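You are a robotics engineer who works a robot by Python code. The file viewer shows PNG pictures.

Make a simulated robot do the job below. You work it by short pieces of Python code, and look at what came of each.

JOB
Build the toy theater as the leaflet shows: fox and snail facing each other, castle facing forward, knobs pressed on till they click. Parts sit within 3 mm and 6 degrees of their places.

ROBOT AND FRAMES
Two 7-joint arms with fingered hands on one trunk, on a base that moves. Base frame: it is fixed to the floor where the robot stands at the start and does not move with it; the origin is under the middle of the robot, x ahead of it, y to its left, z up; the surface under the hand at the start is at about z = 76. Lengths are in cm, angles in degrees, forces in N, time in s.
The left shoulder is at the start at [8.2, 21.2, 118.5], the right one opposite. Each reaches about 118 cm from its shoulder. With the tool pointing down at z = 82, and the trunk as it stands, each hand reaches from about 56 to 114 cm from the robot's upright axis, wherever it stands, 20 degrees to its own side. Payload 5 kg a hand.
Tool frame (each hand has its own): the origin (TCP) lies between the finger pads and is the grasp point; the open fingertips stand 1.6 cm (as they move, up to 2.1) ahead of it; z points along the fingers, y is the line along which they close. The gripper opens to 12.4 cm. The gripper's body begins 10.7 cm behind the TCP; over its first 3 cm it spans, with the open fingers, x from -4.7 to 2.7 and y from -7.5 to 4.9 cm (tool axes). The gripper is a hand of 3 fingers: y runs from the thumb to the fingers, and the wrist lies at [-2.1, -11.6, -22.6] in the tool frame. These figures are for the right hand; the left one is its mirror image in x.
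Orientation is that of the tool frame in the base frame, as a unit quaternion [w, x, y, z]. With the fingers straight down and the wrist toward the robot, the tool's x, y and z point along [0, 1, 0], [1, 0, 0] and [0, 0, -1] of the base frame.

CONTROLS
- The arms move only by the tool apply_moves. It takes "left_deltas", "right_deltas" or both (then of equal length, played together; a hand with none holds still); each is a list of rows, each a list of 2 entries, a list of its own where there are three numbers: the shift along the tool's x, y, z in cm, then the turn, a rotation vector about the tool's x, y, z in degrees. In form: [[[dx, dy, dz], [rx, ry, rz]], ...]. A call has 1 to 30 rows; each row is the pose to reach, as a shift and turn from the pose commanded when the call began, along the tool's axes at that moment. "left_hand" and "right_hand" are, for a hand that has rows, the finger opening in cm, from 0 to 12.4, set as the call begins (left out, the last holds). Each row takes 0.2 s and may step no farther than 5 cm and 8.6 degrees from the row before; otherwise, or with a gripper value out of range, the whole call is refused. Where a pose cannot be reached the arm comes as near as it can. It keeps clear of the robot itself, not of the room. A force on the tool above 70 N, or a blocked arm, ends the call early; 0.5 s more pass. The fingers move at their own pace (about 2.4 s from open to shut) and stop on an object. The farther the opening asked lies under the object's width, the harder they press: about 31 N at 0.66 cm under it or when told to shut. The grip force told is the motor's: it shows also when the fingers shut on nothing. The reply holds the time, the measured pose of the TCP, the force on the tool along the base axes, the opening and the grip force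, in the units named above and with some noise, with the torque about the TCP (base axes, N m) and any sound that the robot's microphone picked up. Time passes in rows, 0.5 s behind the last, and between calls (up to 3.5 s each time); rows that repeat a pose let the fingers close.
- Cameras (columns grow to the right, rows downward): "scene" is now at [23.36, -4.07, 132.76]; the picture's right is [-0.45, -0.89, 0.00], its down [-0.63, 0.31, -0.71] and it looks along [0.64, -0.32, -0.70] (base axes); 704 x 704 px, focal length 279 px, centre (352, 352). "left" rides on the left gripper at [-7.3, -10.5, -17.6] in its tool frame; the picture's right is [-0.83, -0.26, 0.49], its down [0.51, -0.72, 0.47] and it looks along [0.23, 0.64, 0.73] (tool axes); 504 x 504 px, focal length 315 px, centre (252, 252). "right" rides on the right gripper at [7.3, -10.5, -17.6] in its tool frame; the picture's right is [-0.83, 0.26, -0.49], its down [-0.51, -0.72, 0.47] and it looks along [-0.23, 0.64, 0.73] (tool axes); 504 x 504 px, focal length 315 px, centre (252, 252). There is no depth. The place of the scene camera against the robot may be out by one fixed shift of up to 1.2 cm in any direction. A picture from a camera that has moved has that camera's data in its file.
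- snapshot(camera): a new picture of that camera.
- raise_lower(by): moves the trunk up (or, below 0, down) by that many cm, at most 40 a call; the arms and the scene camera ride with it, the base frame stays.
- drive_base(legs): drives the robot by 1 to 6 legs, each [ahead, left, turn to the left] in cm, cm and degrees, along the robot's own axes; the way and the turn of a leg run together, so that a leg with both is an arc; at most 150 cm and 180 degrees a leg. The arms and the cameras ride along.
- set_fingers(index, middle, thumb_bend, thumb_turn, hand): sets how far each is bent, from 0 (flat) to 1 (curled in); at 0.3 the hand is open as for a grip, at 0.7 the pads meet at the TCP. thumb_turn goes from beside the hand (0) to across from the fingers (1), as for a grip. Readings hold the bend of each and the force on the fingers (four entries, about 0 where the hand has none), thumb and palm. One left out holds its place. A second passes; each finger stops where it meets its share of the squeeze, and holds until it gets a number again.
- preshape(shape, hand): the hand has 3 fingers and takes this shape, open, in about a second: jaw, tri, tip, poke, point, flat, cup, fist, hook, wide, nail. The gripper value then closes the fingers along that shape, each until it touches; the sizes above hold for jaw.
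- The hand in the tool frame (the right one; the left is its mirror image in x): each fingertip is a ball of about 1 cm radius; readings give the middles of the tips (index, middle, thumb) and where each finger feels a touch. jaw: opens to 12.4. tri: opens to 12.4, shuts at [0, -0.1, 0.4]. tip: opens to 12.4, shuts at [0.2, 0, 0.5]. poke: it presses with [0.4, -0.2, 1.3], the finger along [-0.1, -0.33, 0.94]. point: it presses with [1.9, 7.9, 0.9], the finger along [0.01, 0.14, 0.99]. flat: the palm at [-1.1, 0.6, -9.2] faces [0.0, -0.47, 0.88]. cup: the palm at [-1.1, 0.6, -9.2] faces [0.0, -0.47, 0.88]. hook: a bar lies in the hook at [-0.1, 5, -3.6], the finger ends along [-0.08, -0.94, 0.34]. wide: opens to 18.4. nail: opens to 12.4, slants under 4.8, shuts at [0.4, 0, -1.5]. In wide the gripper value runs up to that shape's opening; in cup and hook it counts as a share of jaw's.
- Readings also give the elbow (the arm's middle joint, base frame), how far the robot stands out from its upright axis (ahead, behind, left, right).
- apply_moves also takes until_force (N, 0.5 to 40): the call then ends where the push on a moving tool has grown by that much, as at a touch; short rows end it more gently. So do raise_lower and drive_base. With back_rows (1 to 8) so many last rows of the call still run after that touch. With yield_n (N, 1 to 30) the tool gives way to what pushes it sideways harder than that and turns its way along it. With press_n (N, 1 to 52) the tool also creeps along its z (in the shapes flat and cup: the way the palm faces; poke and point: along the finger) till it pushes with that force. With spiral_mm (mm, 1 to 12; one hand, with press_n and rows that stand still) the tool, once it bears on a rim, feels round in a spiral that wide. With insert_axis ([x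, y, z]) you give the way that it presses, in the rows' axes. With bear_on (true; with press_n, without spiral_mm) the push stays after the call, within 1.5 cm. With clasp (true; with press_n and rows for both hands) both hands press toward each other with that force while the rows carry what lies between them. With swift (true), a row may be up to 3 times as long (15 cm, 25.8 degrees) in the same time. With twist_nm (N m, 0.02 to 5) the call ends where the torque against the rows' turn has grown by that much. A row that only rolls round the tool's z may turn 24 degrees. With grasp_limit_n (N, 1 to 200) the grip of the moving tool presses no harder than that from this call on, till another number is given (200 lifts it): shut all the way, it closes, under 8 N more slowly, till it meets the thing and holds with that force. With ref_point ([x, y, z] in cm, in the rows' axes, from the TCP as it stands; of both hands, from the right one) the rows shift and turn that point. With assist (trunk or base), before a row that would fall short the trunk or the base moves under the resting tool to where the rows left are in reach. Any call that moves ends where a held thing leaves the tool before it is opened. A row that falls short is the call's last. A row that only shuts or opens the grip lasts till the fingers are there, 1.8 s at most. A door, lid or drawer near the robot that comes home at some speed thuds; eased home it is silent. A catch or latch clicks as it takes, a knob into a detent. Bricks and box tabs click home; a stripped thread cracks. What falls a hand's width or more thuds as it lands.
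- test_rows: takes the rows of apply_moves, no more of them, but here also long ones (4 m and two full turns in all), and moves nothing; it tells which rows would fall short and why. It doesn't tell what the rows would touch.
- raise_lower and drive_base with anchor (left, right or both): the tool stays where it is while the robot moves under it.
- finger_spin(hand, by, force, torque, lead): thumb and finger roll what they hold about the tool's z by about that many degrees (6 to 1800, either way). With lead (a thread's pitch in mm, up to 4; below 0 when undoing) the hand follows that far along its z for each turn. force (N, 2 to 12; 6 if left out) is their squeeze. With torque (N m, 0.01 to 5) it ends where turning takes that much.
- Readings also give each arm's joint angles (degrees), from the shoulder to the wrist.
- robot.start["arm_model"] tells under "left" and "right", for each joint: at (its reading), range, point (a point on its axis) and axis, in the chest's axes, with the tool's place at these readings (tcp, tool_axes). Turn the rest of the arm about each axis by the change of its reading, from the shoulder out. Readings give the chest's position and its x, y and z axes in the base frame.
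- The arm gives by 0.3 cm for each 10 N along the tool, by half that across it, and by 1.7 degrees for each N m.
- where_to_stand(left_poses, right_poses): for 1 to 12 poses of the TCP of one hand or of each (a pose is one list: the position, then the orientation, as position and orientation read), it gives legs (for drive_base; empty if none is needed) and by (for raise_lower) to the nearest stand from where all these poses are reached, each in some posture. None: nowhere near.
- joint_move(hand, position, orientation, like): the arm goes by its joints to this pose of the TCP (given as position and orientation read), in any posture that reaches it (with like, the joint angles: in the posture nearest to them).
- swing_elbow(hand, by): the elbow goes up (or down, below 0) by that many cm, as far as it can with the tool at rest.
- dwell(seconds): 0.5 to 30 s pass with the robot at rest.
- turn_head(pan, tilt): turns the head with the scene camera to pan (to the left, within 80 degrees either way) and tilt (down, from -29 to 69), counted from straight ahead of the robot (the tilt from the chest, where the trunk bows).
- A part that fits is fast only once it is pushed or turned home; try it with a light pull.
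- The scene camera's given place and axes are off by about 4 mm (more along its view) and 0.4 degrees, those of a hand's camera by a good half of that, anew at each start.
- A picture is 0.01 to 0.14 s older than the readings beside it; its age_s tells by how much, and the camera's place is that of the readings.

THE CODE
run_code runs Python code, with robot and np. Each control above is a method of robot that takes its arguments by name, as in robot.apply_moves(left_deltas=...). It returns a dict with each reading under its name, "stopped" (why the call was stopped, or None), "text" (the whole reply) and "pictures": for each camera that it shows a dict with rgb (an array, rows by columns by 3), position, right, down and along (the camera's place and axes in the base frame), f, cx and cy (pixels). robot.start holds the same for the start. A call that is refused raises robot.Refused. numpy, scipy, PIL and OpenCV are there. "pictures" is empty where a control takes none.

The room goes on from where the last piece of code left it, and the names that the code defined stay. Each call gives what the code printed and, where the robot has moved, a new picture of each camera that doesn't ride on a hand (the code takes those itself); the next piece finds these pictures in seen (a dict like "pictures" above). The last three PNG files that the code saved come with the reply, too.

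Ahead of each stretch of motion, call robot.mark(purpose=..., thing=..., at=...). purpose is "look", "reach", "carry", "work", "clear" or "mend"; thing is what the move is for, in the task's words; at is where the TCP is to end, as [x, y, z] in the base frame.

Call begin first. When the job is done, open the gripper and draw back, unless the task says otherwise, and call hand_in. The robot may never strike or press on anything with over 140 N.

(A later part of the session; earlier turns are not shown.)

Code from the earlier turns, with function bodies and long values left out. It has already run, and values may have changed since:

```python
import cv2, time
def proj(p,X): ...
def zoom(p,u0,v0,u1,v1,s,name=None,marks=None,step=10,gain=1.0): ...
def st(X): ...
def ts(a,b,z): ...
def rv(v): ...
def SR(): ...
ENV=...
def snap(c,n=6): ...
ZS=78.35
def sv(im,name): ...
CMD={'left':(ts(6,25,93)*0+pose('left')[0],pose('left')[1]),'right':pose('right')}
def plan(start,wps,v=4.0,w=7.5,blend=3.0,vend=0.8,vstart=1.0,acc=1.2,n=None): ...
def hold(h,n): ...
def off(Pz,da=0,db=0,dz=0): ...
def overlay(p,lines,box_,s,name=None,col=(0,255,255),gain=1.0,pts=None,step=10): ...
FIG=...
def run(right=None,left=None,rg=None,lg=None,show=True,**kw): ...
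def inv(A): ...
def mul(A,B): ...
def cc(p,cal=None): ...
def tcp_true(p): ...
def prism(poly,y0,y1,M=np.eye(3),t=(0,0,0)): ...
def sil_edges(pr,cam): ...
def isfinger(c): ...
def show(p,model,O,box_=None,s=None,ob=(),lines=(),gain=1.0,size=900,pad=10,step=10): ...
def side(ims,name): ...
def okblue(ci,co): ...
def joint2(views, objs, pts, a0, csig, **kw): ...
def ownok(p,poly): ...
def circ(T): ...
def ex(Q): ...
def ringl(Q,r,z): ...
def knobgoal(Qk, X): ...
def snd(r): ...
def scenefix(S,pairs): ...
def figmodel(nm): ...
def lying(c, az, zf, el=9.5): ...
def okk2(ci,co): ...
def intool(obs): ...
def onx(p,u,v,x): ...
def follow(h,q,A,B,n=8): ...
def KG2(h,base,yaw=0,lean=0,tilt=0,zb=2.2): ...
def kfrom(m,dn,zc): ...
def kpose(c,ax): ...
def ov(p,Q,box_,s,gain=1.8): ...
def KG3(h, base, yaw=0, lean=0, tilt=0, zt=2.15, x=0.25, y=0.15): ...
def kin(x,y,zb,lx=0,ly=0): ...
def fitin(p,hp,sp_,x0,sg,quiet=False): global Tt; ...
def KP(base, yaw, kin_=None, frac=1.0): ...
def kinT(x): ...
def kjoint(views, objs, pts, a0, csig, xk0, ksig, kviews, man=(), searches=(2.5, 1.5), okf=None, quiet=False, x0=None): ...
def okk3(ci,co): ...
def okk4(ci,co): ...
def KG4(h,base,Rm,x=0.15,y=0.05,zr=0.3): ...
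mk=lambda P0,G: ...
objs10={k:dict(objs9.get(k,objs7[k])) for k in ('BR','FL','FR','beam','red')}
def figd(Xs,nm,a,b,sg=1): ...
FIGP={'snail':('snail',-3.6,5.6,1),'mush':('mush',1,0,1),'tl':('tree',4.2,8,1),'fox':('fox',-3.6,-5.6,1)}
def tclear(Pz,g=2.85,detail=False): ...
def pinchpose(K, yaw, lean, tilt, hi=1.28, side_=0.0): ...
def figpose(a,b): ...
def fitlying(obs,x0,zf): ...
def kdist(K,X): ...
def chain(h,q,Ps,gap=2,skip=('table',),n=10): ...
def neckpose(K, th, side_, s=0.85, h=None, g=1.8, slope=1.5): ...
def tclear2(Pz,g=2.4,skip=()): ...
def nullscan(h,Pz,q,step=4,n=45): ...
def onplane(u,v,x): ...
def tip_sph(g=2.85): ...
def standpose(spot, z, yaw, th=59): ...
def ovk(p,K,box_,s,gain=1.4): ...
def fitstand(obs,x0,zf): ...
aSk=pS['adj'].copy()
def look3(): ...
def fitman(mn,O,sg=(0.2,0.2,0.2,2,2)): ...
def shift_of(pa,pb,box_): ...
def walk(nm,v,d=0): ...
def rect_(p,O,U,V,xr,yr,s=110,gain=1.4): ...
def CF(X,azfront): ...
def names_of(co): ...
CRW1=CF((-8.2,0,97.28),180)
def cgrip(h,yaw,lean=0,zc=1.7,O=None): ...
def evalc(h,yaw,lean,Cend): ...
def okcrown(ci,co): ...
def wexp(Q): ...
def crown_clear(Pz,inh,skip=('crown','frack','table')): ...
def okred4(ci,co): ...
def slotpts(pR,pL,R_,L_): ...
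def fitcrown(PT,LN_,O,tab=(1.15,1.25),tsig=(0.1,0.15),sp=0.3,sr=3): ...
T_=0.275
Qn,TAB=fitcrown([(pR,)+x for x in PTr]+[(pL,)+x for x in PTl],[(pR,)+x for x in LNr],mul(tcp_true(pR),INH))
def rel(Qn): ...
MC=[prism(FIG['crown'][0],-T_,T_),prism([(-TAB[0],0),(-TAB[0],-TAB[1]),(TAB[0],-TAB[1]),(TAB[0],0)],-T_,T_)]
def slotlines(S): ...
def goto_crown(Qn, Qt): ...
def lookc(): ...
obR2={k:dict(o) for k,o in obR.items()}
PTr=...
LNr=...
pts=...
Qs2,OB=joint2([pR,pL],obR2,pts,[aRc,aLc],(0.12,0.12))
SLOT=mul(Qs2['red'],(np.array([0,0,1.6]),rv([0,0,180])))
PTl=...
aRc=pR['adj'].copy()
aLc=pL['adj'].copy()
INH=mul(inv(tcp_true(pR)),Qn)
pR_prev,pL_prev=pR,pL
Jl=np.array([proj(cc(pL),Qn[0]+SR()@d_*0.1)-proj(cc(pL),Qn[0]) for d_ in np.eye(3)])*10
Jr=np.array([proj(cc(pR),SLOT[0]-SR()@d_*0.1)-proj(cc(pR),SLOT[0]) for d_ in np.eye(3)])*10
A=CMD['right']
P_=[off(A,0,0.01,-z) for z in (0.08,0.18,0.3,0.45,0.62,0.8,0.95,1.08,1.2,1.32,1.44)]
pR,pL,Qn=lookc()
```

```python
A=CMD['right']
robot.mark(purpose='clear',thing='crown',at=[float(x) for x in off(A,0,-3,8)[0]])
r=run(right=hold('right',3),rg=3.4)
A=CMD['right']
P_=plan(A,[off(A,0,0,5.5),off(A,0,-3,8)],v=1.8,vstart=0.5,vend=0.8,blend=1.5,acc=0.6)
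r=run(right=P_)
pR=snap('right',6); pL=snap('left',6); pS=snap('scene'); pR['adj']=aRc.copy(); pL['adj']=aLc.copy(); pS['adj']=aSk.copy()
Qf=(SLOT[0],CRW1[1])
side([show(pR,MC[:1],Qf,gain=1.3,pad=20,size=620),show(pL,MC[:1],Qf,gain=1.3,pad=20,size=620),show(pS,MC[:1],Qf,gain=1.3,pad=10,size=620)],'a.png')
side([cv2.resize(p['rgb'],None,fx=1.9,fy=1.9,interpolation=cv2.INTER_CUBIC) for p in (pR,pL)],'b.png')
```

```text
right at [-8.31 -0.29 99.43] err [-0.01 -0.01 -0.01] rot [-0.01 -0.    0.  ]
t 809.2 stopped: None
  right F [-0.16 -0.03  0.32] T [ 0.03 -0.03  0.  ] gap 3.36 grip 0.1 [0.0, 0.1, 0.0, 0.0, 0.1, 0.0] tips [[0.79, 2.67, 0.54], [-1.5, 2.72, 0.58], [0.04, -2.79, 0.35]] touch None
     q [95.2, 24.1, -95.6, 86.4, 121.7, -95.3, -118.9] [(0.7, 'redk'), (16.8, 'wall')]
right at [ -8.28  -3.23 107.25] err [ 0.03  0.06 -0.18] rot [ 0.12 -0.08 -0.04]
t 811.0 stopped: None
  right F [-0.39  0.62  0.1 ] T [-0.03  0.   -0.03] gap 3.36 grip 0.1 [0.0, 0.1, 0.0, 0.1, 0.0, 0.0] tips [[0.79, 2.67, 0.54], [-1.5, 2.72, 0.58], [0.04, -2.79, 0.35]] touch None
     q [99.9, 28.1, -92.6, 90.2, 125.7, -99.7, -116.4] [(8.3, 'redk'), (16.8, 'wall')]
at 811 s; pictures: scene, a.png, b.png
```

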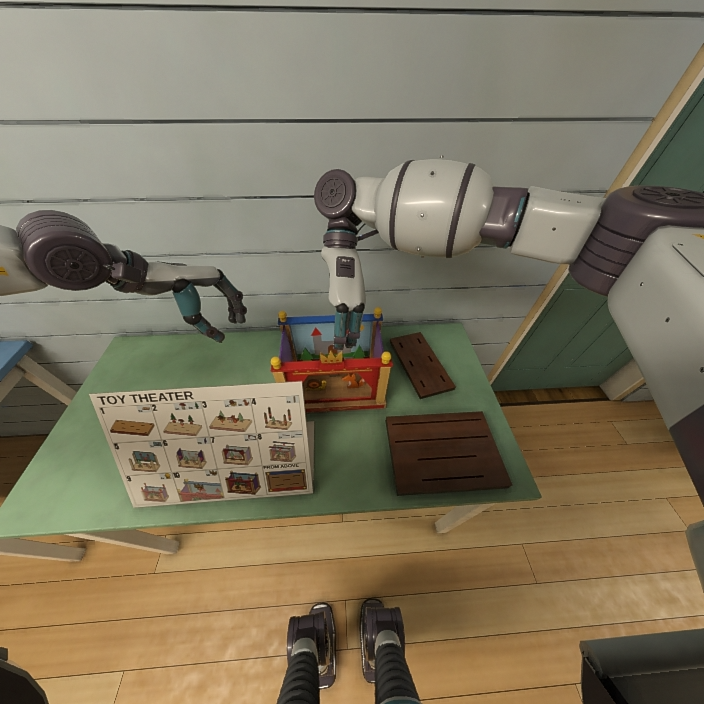

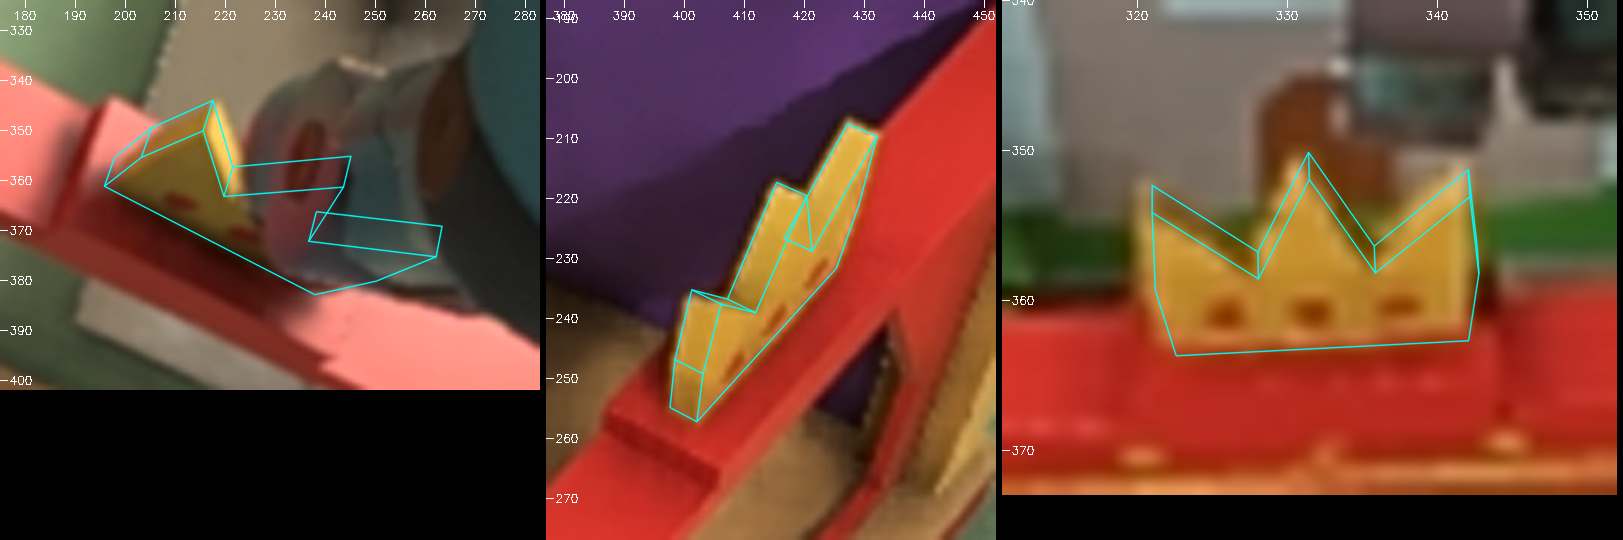

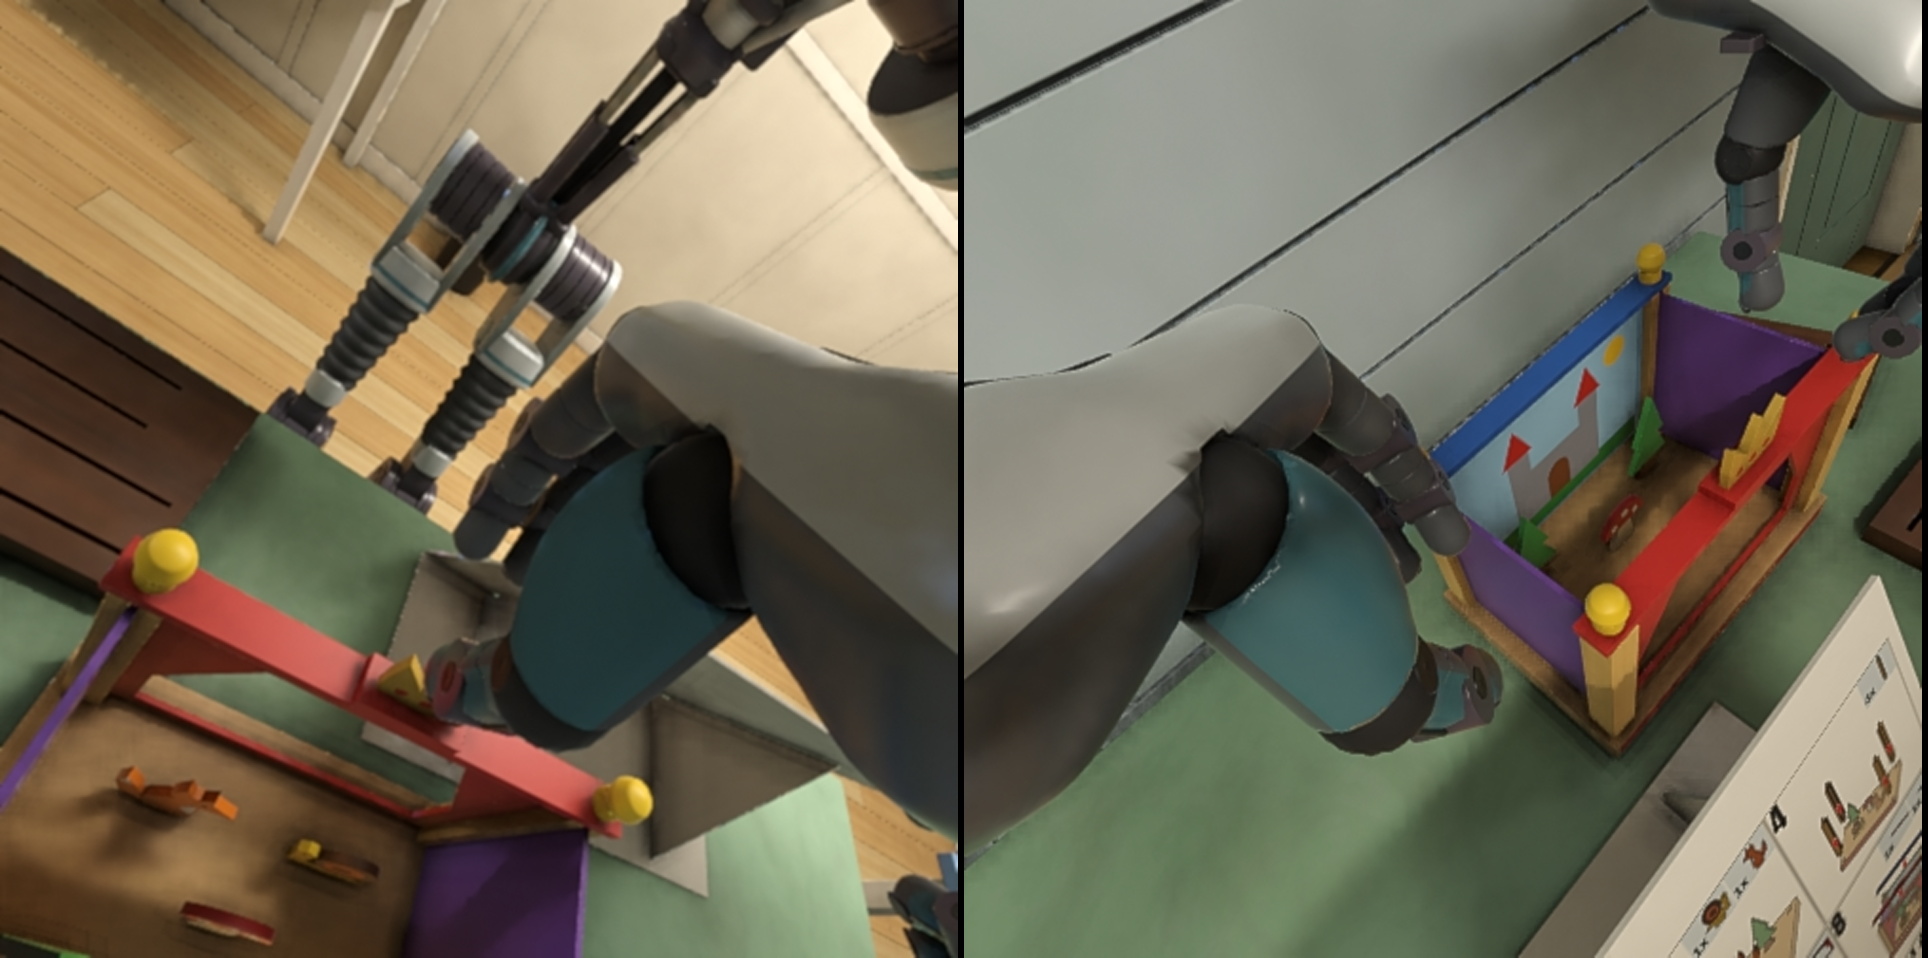

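```python
for k in ('tl','tr','mush','snail','fox','sky','wL','wR','pros','stage'): print(k,ENV[k][0].round(2),ENV[k][1].round(2),np.round(np.degrees(np.arctan2(ENV[k][2][1,0],ENV[k][2][0,0])),1))
cands=[k for k,v in globals().items() if isinstance(v,dict) and any(kk in v for kk in ('fox','snail','mush'))]; print(cands)
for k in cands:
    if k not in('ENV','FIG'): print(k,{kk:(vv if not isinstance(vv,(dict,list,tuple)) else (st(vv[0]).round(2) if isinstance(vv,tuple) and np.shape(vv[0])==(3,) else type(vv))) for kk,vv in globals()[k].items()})
pF=(pR,pL,pS)
sv(zoom(pS,262,300,402,420,13,gain=1.25),'a.png')
sv(zoom(pR,0,290,340,504,5,gain=1.3,step=20),'b.png')
sv(zoom(pL,235,120,500,410,5,gain=1.4,step=20),'c.png')
```

```text
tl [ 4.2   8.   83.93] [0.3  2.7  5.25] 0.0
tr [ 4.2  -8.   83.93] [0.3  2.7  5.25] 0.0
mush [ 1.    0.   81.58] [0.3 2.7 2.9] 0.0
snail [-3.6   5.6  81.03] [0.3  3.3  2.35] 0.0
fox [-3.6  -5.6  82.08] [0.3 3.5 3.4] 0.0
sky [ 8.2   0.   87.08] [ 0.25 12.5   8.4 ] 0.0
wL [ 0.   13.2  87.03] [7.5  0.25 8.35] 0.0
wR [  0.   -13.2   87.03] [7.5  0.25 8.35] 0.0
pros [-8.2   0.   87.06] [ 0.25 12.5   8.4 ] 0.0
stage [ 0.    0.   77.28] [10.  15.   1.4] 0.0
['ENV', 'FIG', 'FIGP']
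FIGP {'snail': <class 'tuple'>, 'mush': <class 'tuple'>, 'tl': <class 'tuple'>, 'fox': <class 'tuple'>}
at 811 s; pictures: a.png, b.png, c.png
```

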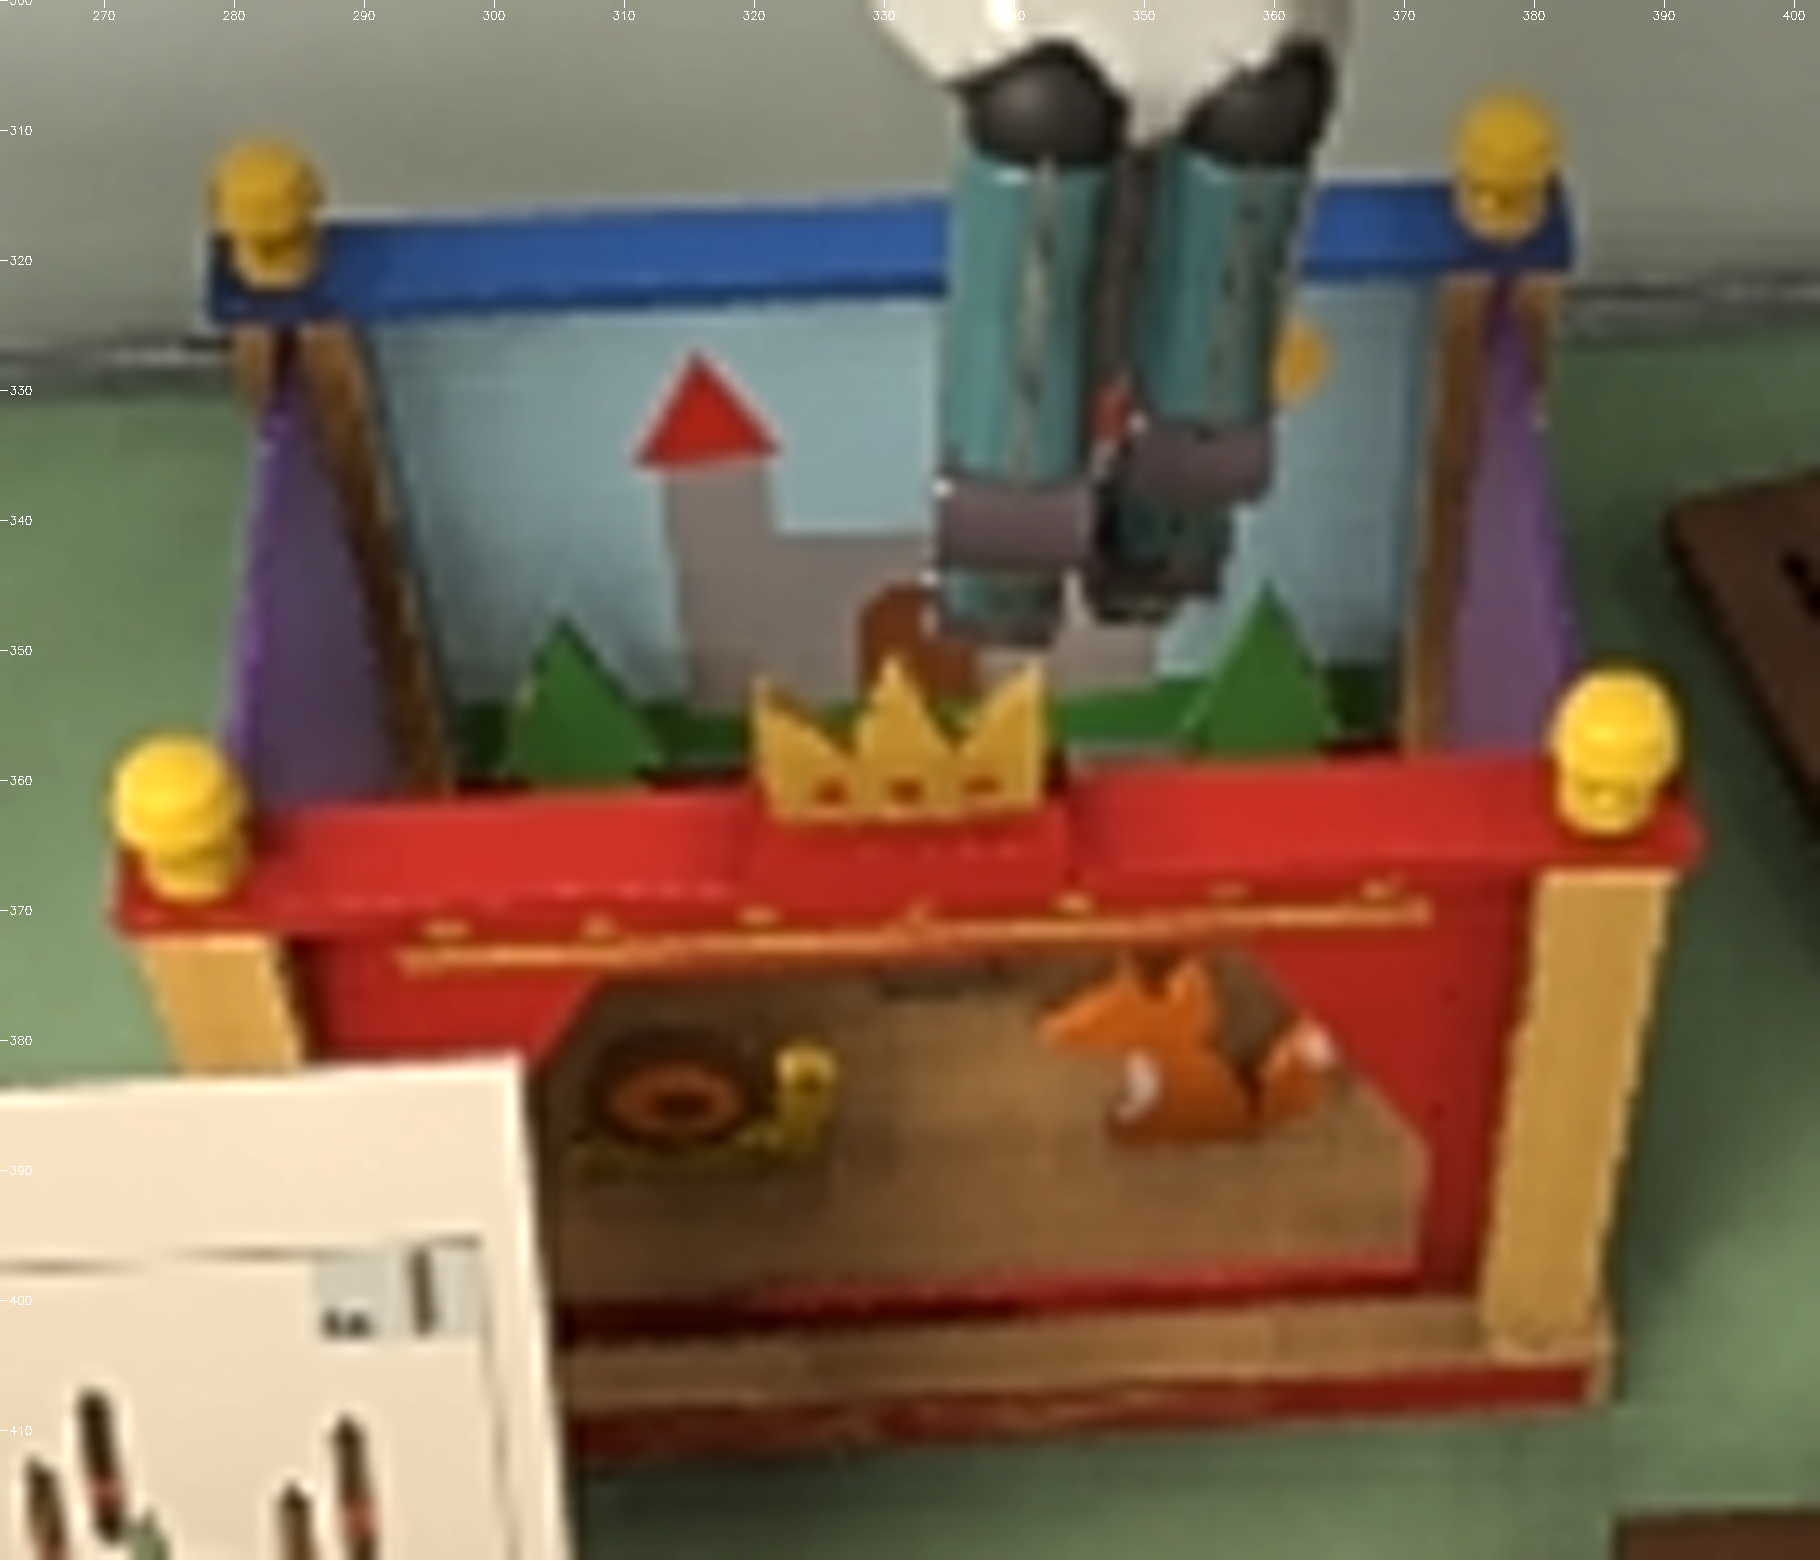

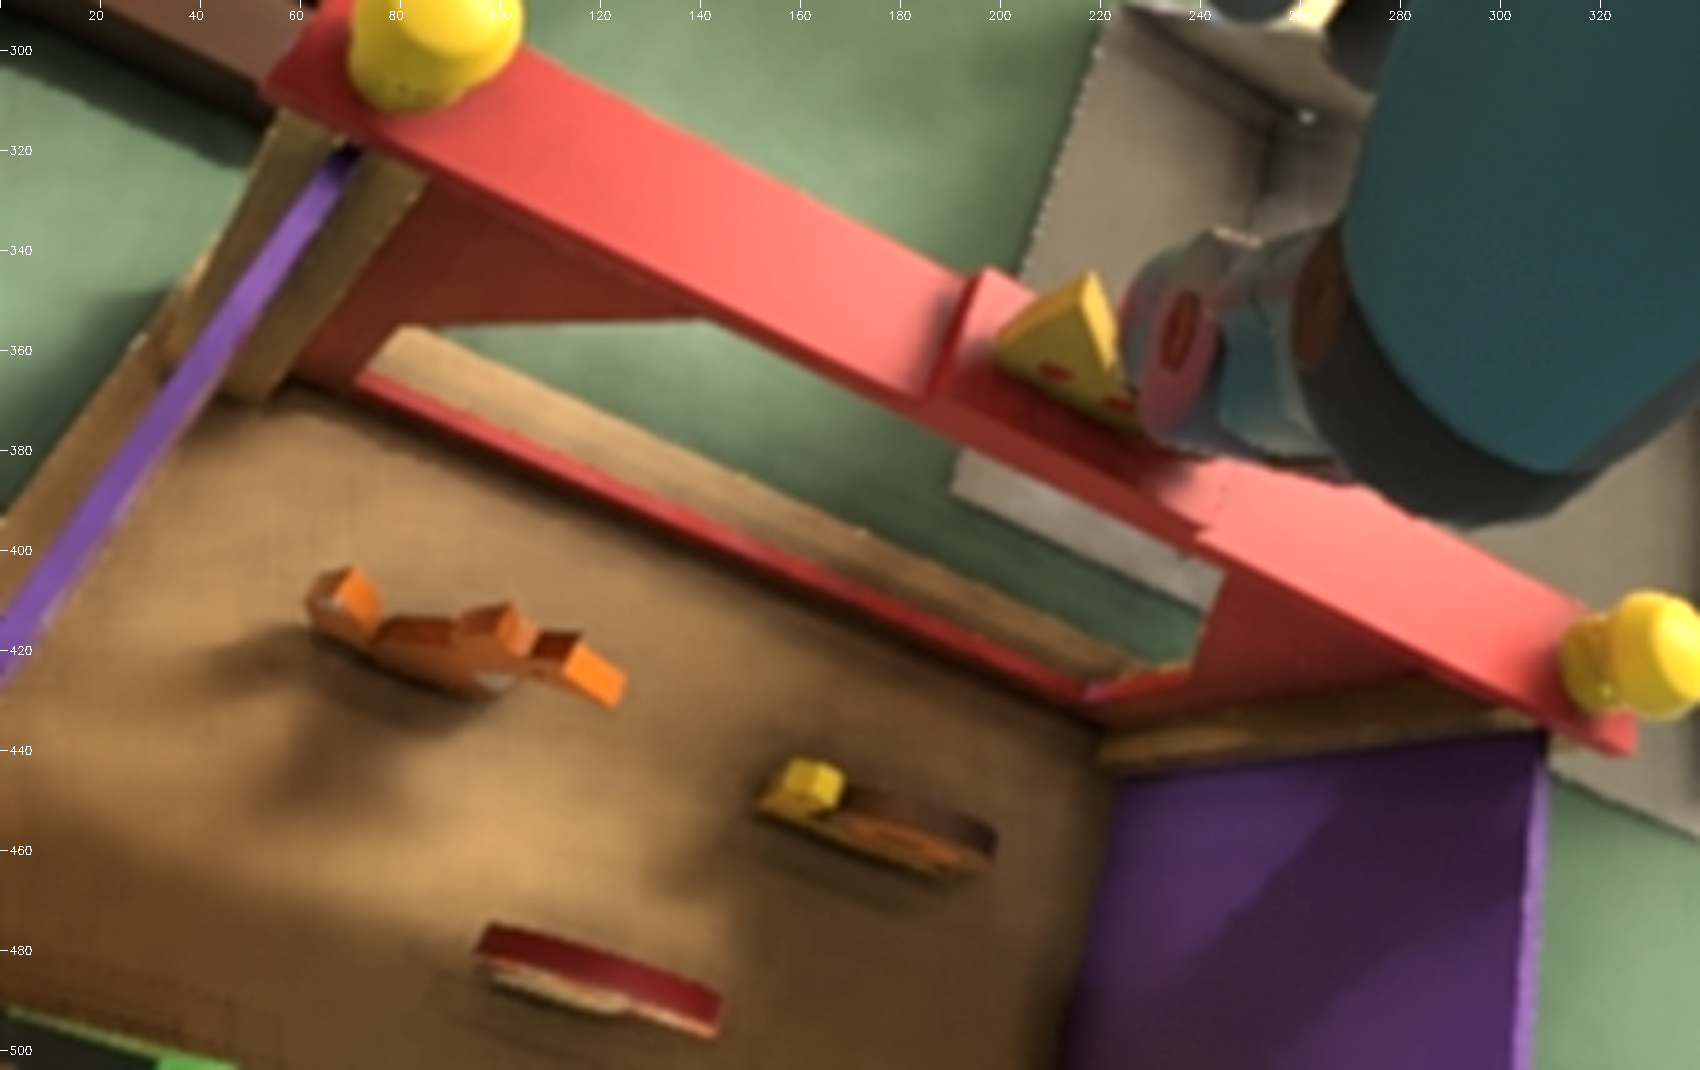

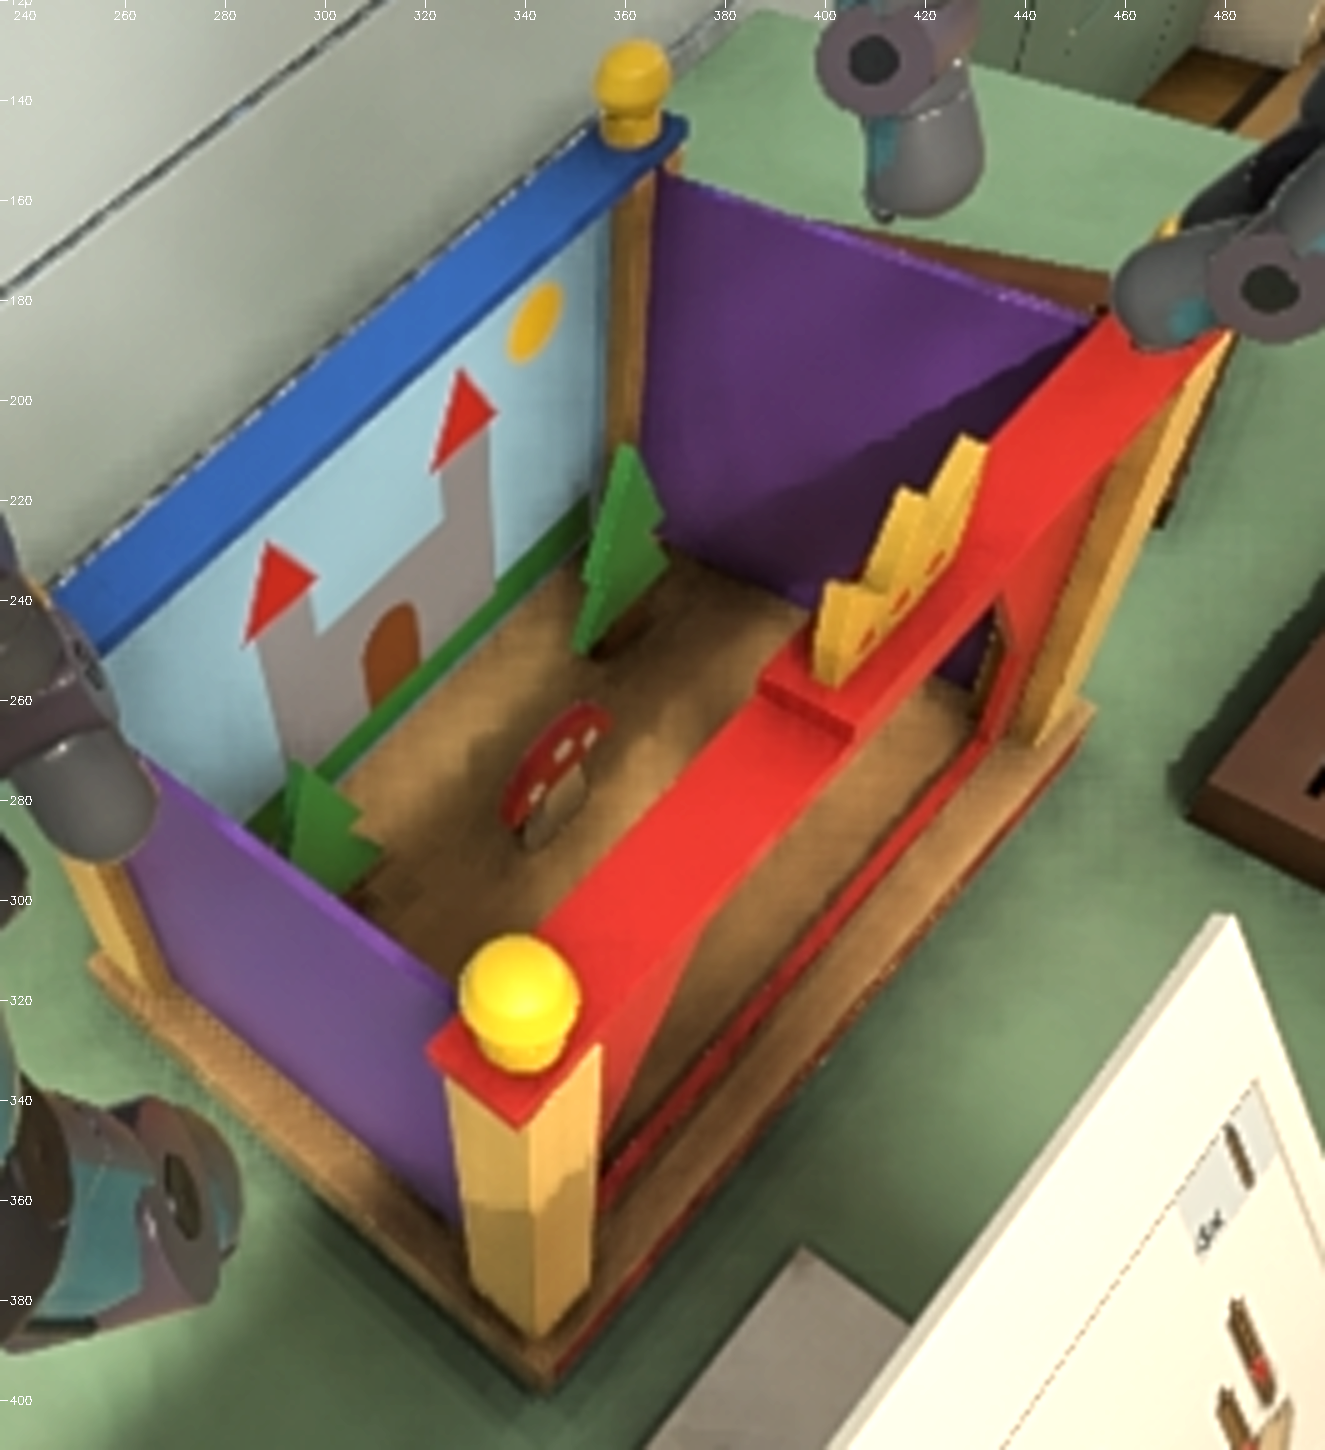

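```python
print({k:(type(v[0]),len(v)) for k,v in FIGP.items()})
print([(pr['V0'].round(2).tolist(),pr['V1'][0].round(2).tolist()) for pr in objs10['beam']['m']])
print([(pr['V0'].round(2).tolist(),pr['V1'][0].round(2).tolist()) for pr in objs10['BR']['m']])
for k,v in FIGP.items(): print(k,[ (st(x[0]).round(2), (SR().T@x[1]).round(2).tolist()) if isinstance(x,tuple) else (x if isinstance(x,str) else type(x)) for x in v])
```

```text
{'snail': (<class 'str'>, 4), 'mush': (<class 'str'>, 4), 'tl': (<class 'str'>, 4), 'fox': (<class 'str'>, 4)}
[([[-14.78, -1.19, 0.0], [14.78, -1.19, 0.0], [14.78, -1.19, 0.8], [-14.78, -1.19, 0.8]], [-14.78, 1.19, 0.0])]
[([[1.2, -1.2, 0.0], [-1.2, -1.2, 0.0], [-1.2, 1.2, 0.0], [1.2, 1.2, 0.0]], [1.2, -1.2, 17.0]), ([[0.41, 0.0, 17.0], [0.35, -0.2, 17.0], [0.2, -0.35, 17.0], [0.0, -0.41, 17.0], [-0.2, -0.35, 17.0], [-0.35, -0.2, 17.0], [-0.41, -0.0, 17.0], [-0.35, 0.2, 17.0], [-0.2, 0.35, 17.0], [-0.0, 0.41, 17.0], [0.2, 0.35, 17.0], [0.35, 0.2, 17.0]], [0.41, 0.0, 18.75])]
snail ['snail', <class 'float'>, <class 'float'>, <class 'int'>]
mush ['mush', <class 'float'>, <class 'int'>, <class 'int'>]
tl ['tree', <class 'float'>, <class 'int'>, <class 'int'>]
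fox ['fox', <class 'float'>, <class 'float'>, <class 'int'>]
at 811 s; pictures: none, as the robot has not moved
```

```python
print(FIGP)
obA={k:dict(o) for k,o in objs10.items()}
obA['red']['ok']=okred4
obA['BL']=dict(objs10['BR']); obA['BL']['O']=(ts(8.2,13.2,78.68),objs10['BR']['O'][1])
obA['beam']['sig']=np.array([0.2,0.2,0.02,0.1,0.05,0.4]); obA['beam']['ok']=lambda ci,co: okblue(ci,co) and not isfinger(co)
try: Qs,OB=joint2([pR,pL,pS],obA,[],[aRc,aLc,aSk],(0.12,0.15),edges=())
except Exception as e: print(e)
for k in ('beam','red'): print(k,[st(Qs[k][0]+Qs[k][1]@[s*13.2,0,0]).round(2) for s in (1,-1)])
for k in ('FL','FR','BL','BR'): print(k,st(Qs[k][0]+Qs[k][1]@[0,0,17]).round(2))
def nominal_lines(p,names):
    pc=cc(p); ln=[]
    for m,O in names:
        cam=O[1].T@(pc['position']-O[0]); ln+=[[O[0]+O[1]@A,O[0]+O[1]@B] for pr in m for A,B in sil_edges(pr,cam)[0]]
    return ln
def figO(a,b,sg): return (ts(a,b,ZS),SR()@rv([0,0,90*sg]))
FG=[]
for k,(nm,a_,b_,sg) in list(FIGP.items())+[('tr',('tree',4.2,-8,FIGP['tl'][3]))]:
    FG.append(([prism(Pl,-0.275,0.275) for Pl in FIG[nm]],(ts(a_,b_,ZS),SR()@rv([0,0,sg if abs(sg)>2 else 90*sg]))))
stage_ln=[[ts(i*10,j*15,ZS),ts(k*10,l*15,ZS)] for (i,j),(k,l) in (((1,1),(1,-1)),((1,-1),(-1,-1)),((-1,-1),(-1,1)),((-1,1),(1,1)))]
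beams=[(objs10['beam']['m'],objs10['beam']['O']),(objs10['red']['m'],objs10['red']['O'])]
walls=[[ts(-7,s*13.2+t,95.38),ts(7,s*13.2+t,95.38)] for s in (1,-1) for t in (0.25,-0.25)]+[[ts(-7,s*13.2+0.25,ZS),ts(7,s*13.2+0.25,ZS)] for s in (1,-1)]+[[ts(7.95,-12,ZS),ts(7.95,12,ZS)],[ts(-8.45,-12,ZS),ts(-8.45,12,ZS)],[ts(-7.95,-12,ZS),ts(-7.95,12,ZS)]]
sv(overlay(pS,nominal_lines(pS,FG+beams)+stage_ln,(262,300,402,420),12,gain=1.25),'a.png')
sv(overlay(pR,nominal_lines(pR,FG+beams)+stage_ln+walls,(0,290,340,504),5,gain=1.3),'b.png')
sv(overlay(pL,nominal_lines(pL,FG+beams)+stage_ln+walls,(235,120,500,410),5,gain=1.4),'c.png')
```

```text
{'snail': ('snail', -3.5, 5.6, 1), 'mush': ('mush', 0.95, 0, 1), 'tl': ('tree', 4.2, 8, 1), 'fox': ('fox', -3.6, -5.6, 1)}
edges [('r', 'FR', 5), ('r', 'red', 51), ('l', 'FL', 14), ('l', 'FR', 17), ('l', 'beam', 32), ('l', 'red', 92), ('l', 'BL', 3), ('s', 'BR', 1), ('s', 'FL', 3), ('s', 'FR', 19), ('s', 'beam', 8), ('s', 'red', 37), ('s', 'BL', 1)]
pts 
right adj [ 0.02 -0.08 -0.01] [-0.08 -0.02  0.  ]
left adj [ 0.02  0.01 -0.06] [-0.02  0.03 -0.05]
scene adj [-0.04 -0.01 -0.02] [-0.04  0.06  0.08]
beam [array([ 8.28, 13.2 , 95.68]), array([  8.25, -13.2 ,  95.68])]
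red [array([-8.17, 13.21, 95.68]), array([ -8.19, -13.19,  95.68])]
FL [-8.21 13.23 95.68]
FR [ -8.22 -13.22  95.68]
BL [ 8.21 13.22 95.68]
BR [  8.19 -13.22  95.68]
at 811 s; pictures: a.png, b.png, c.png
```

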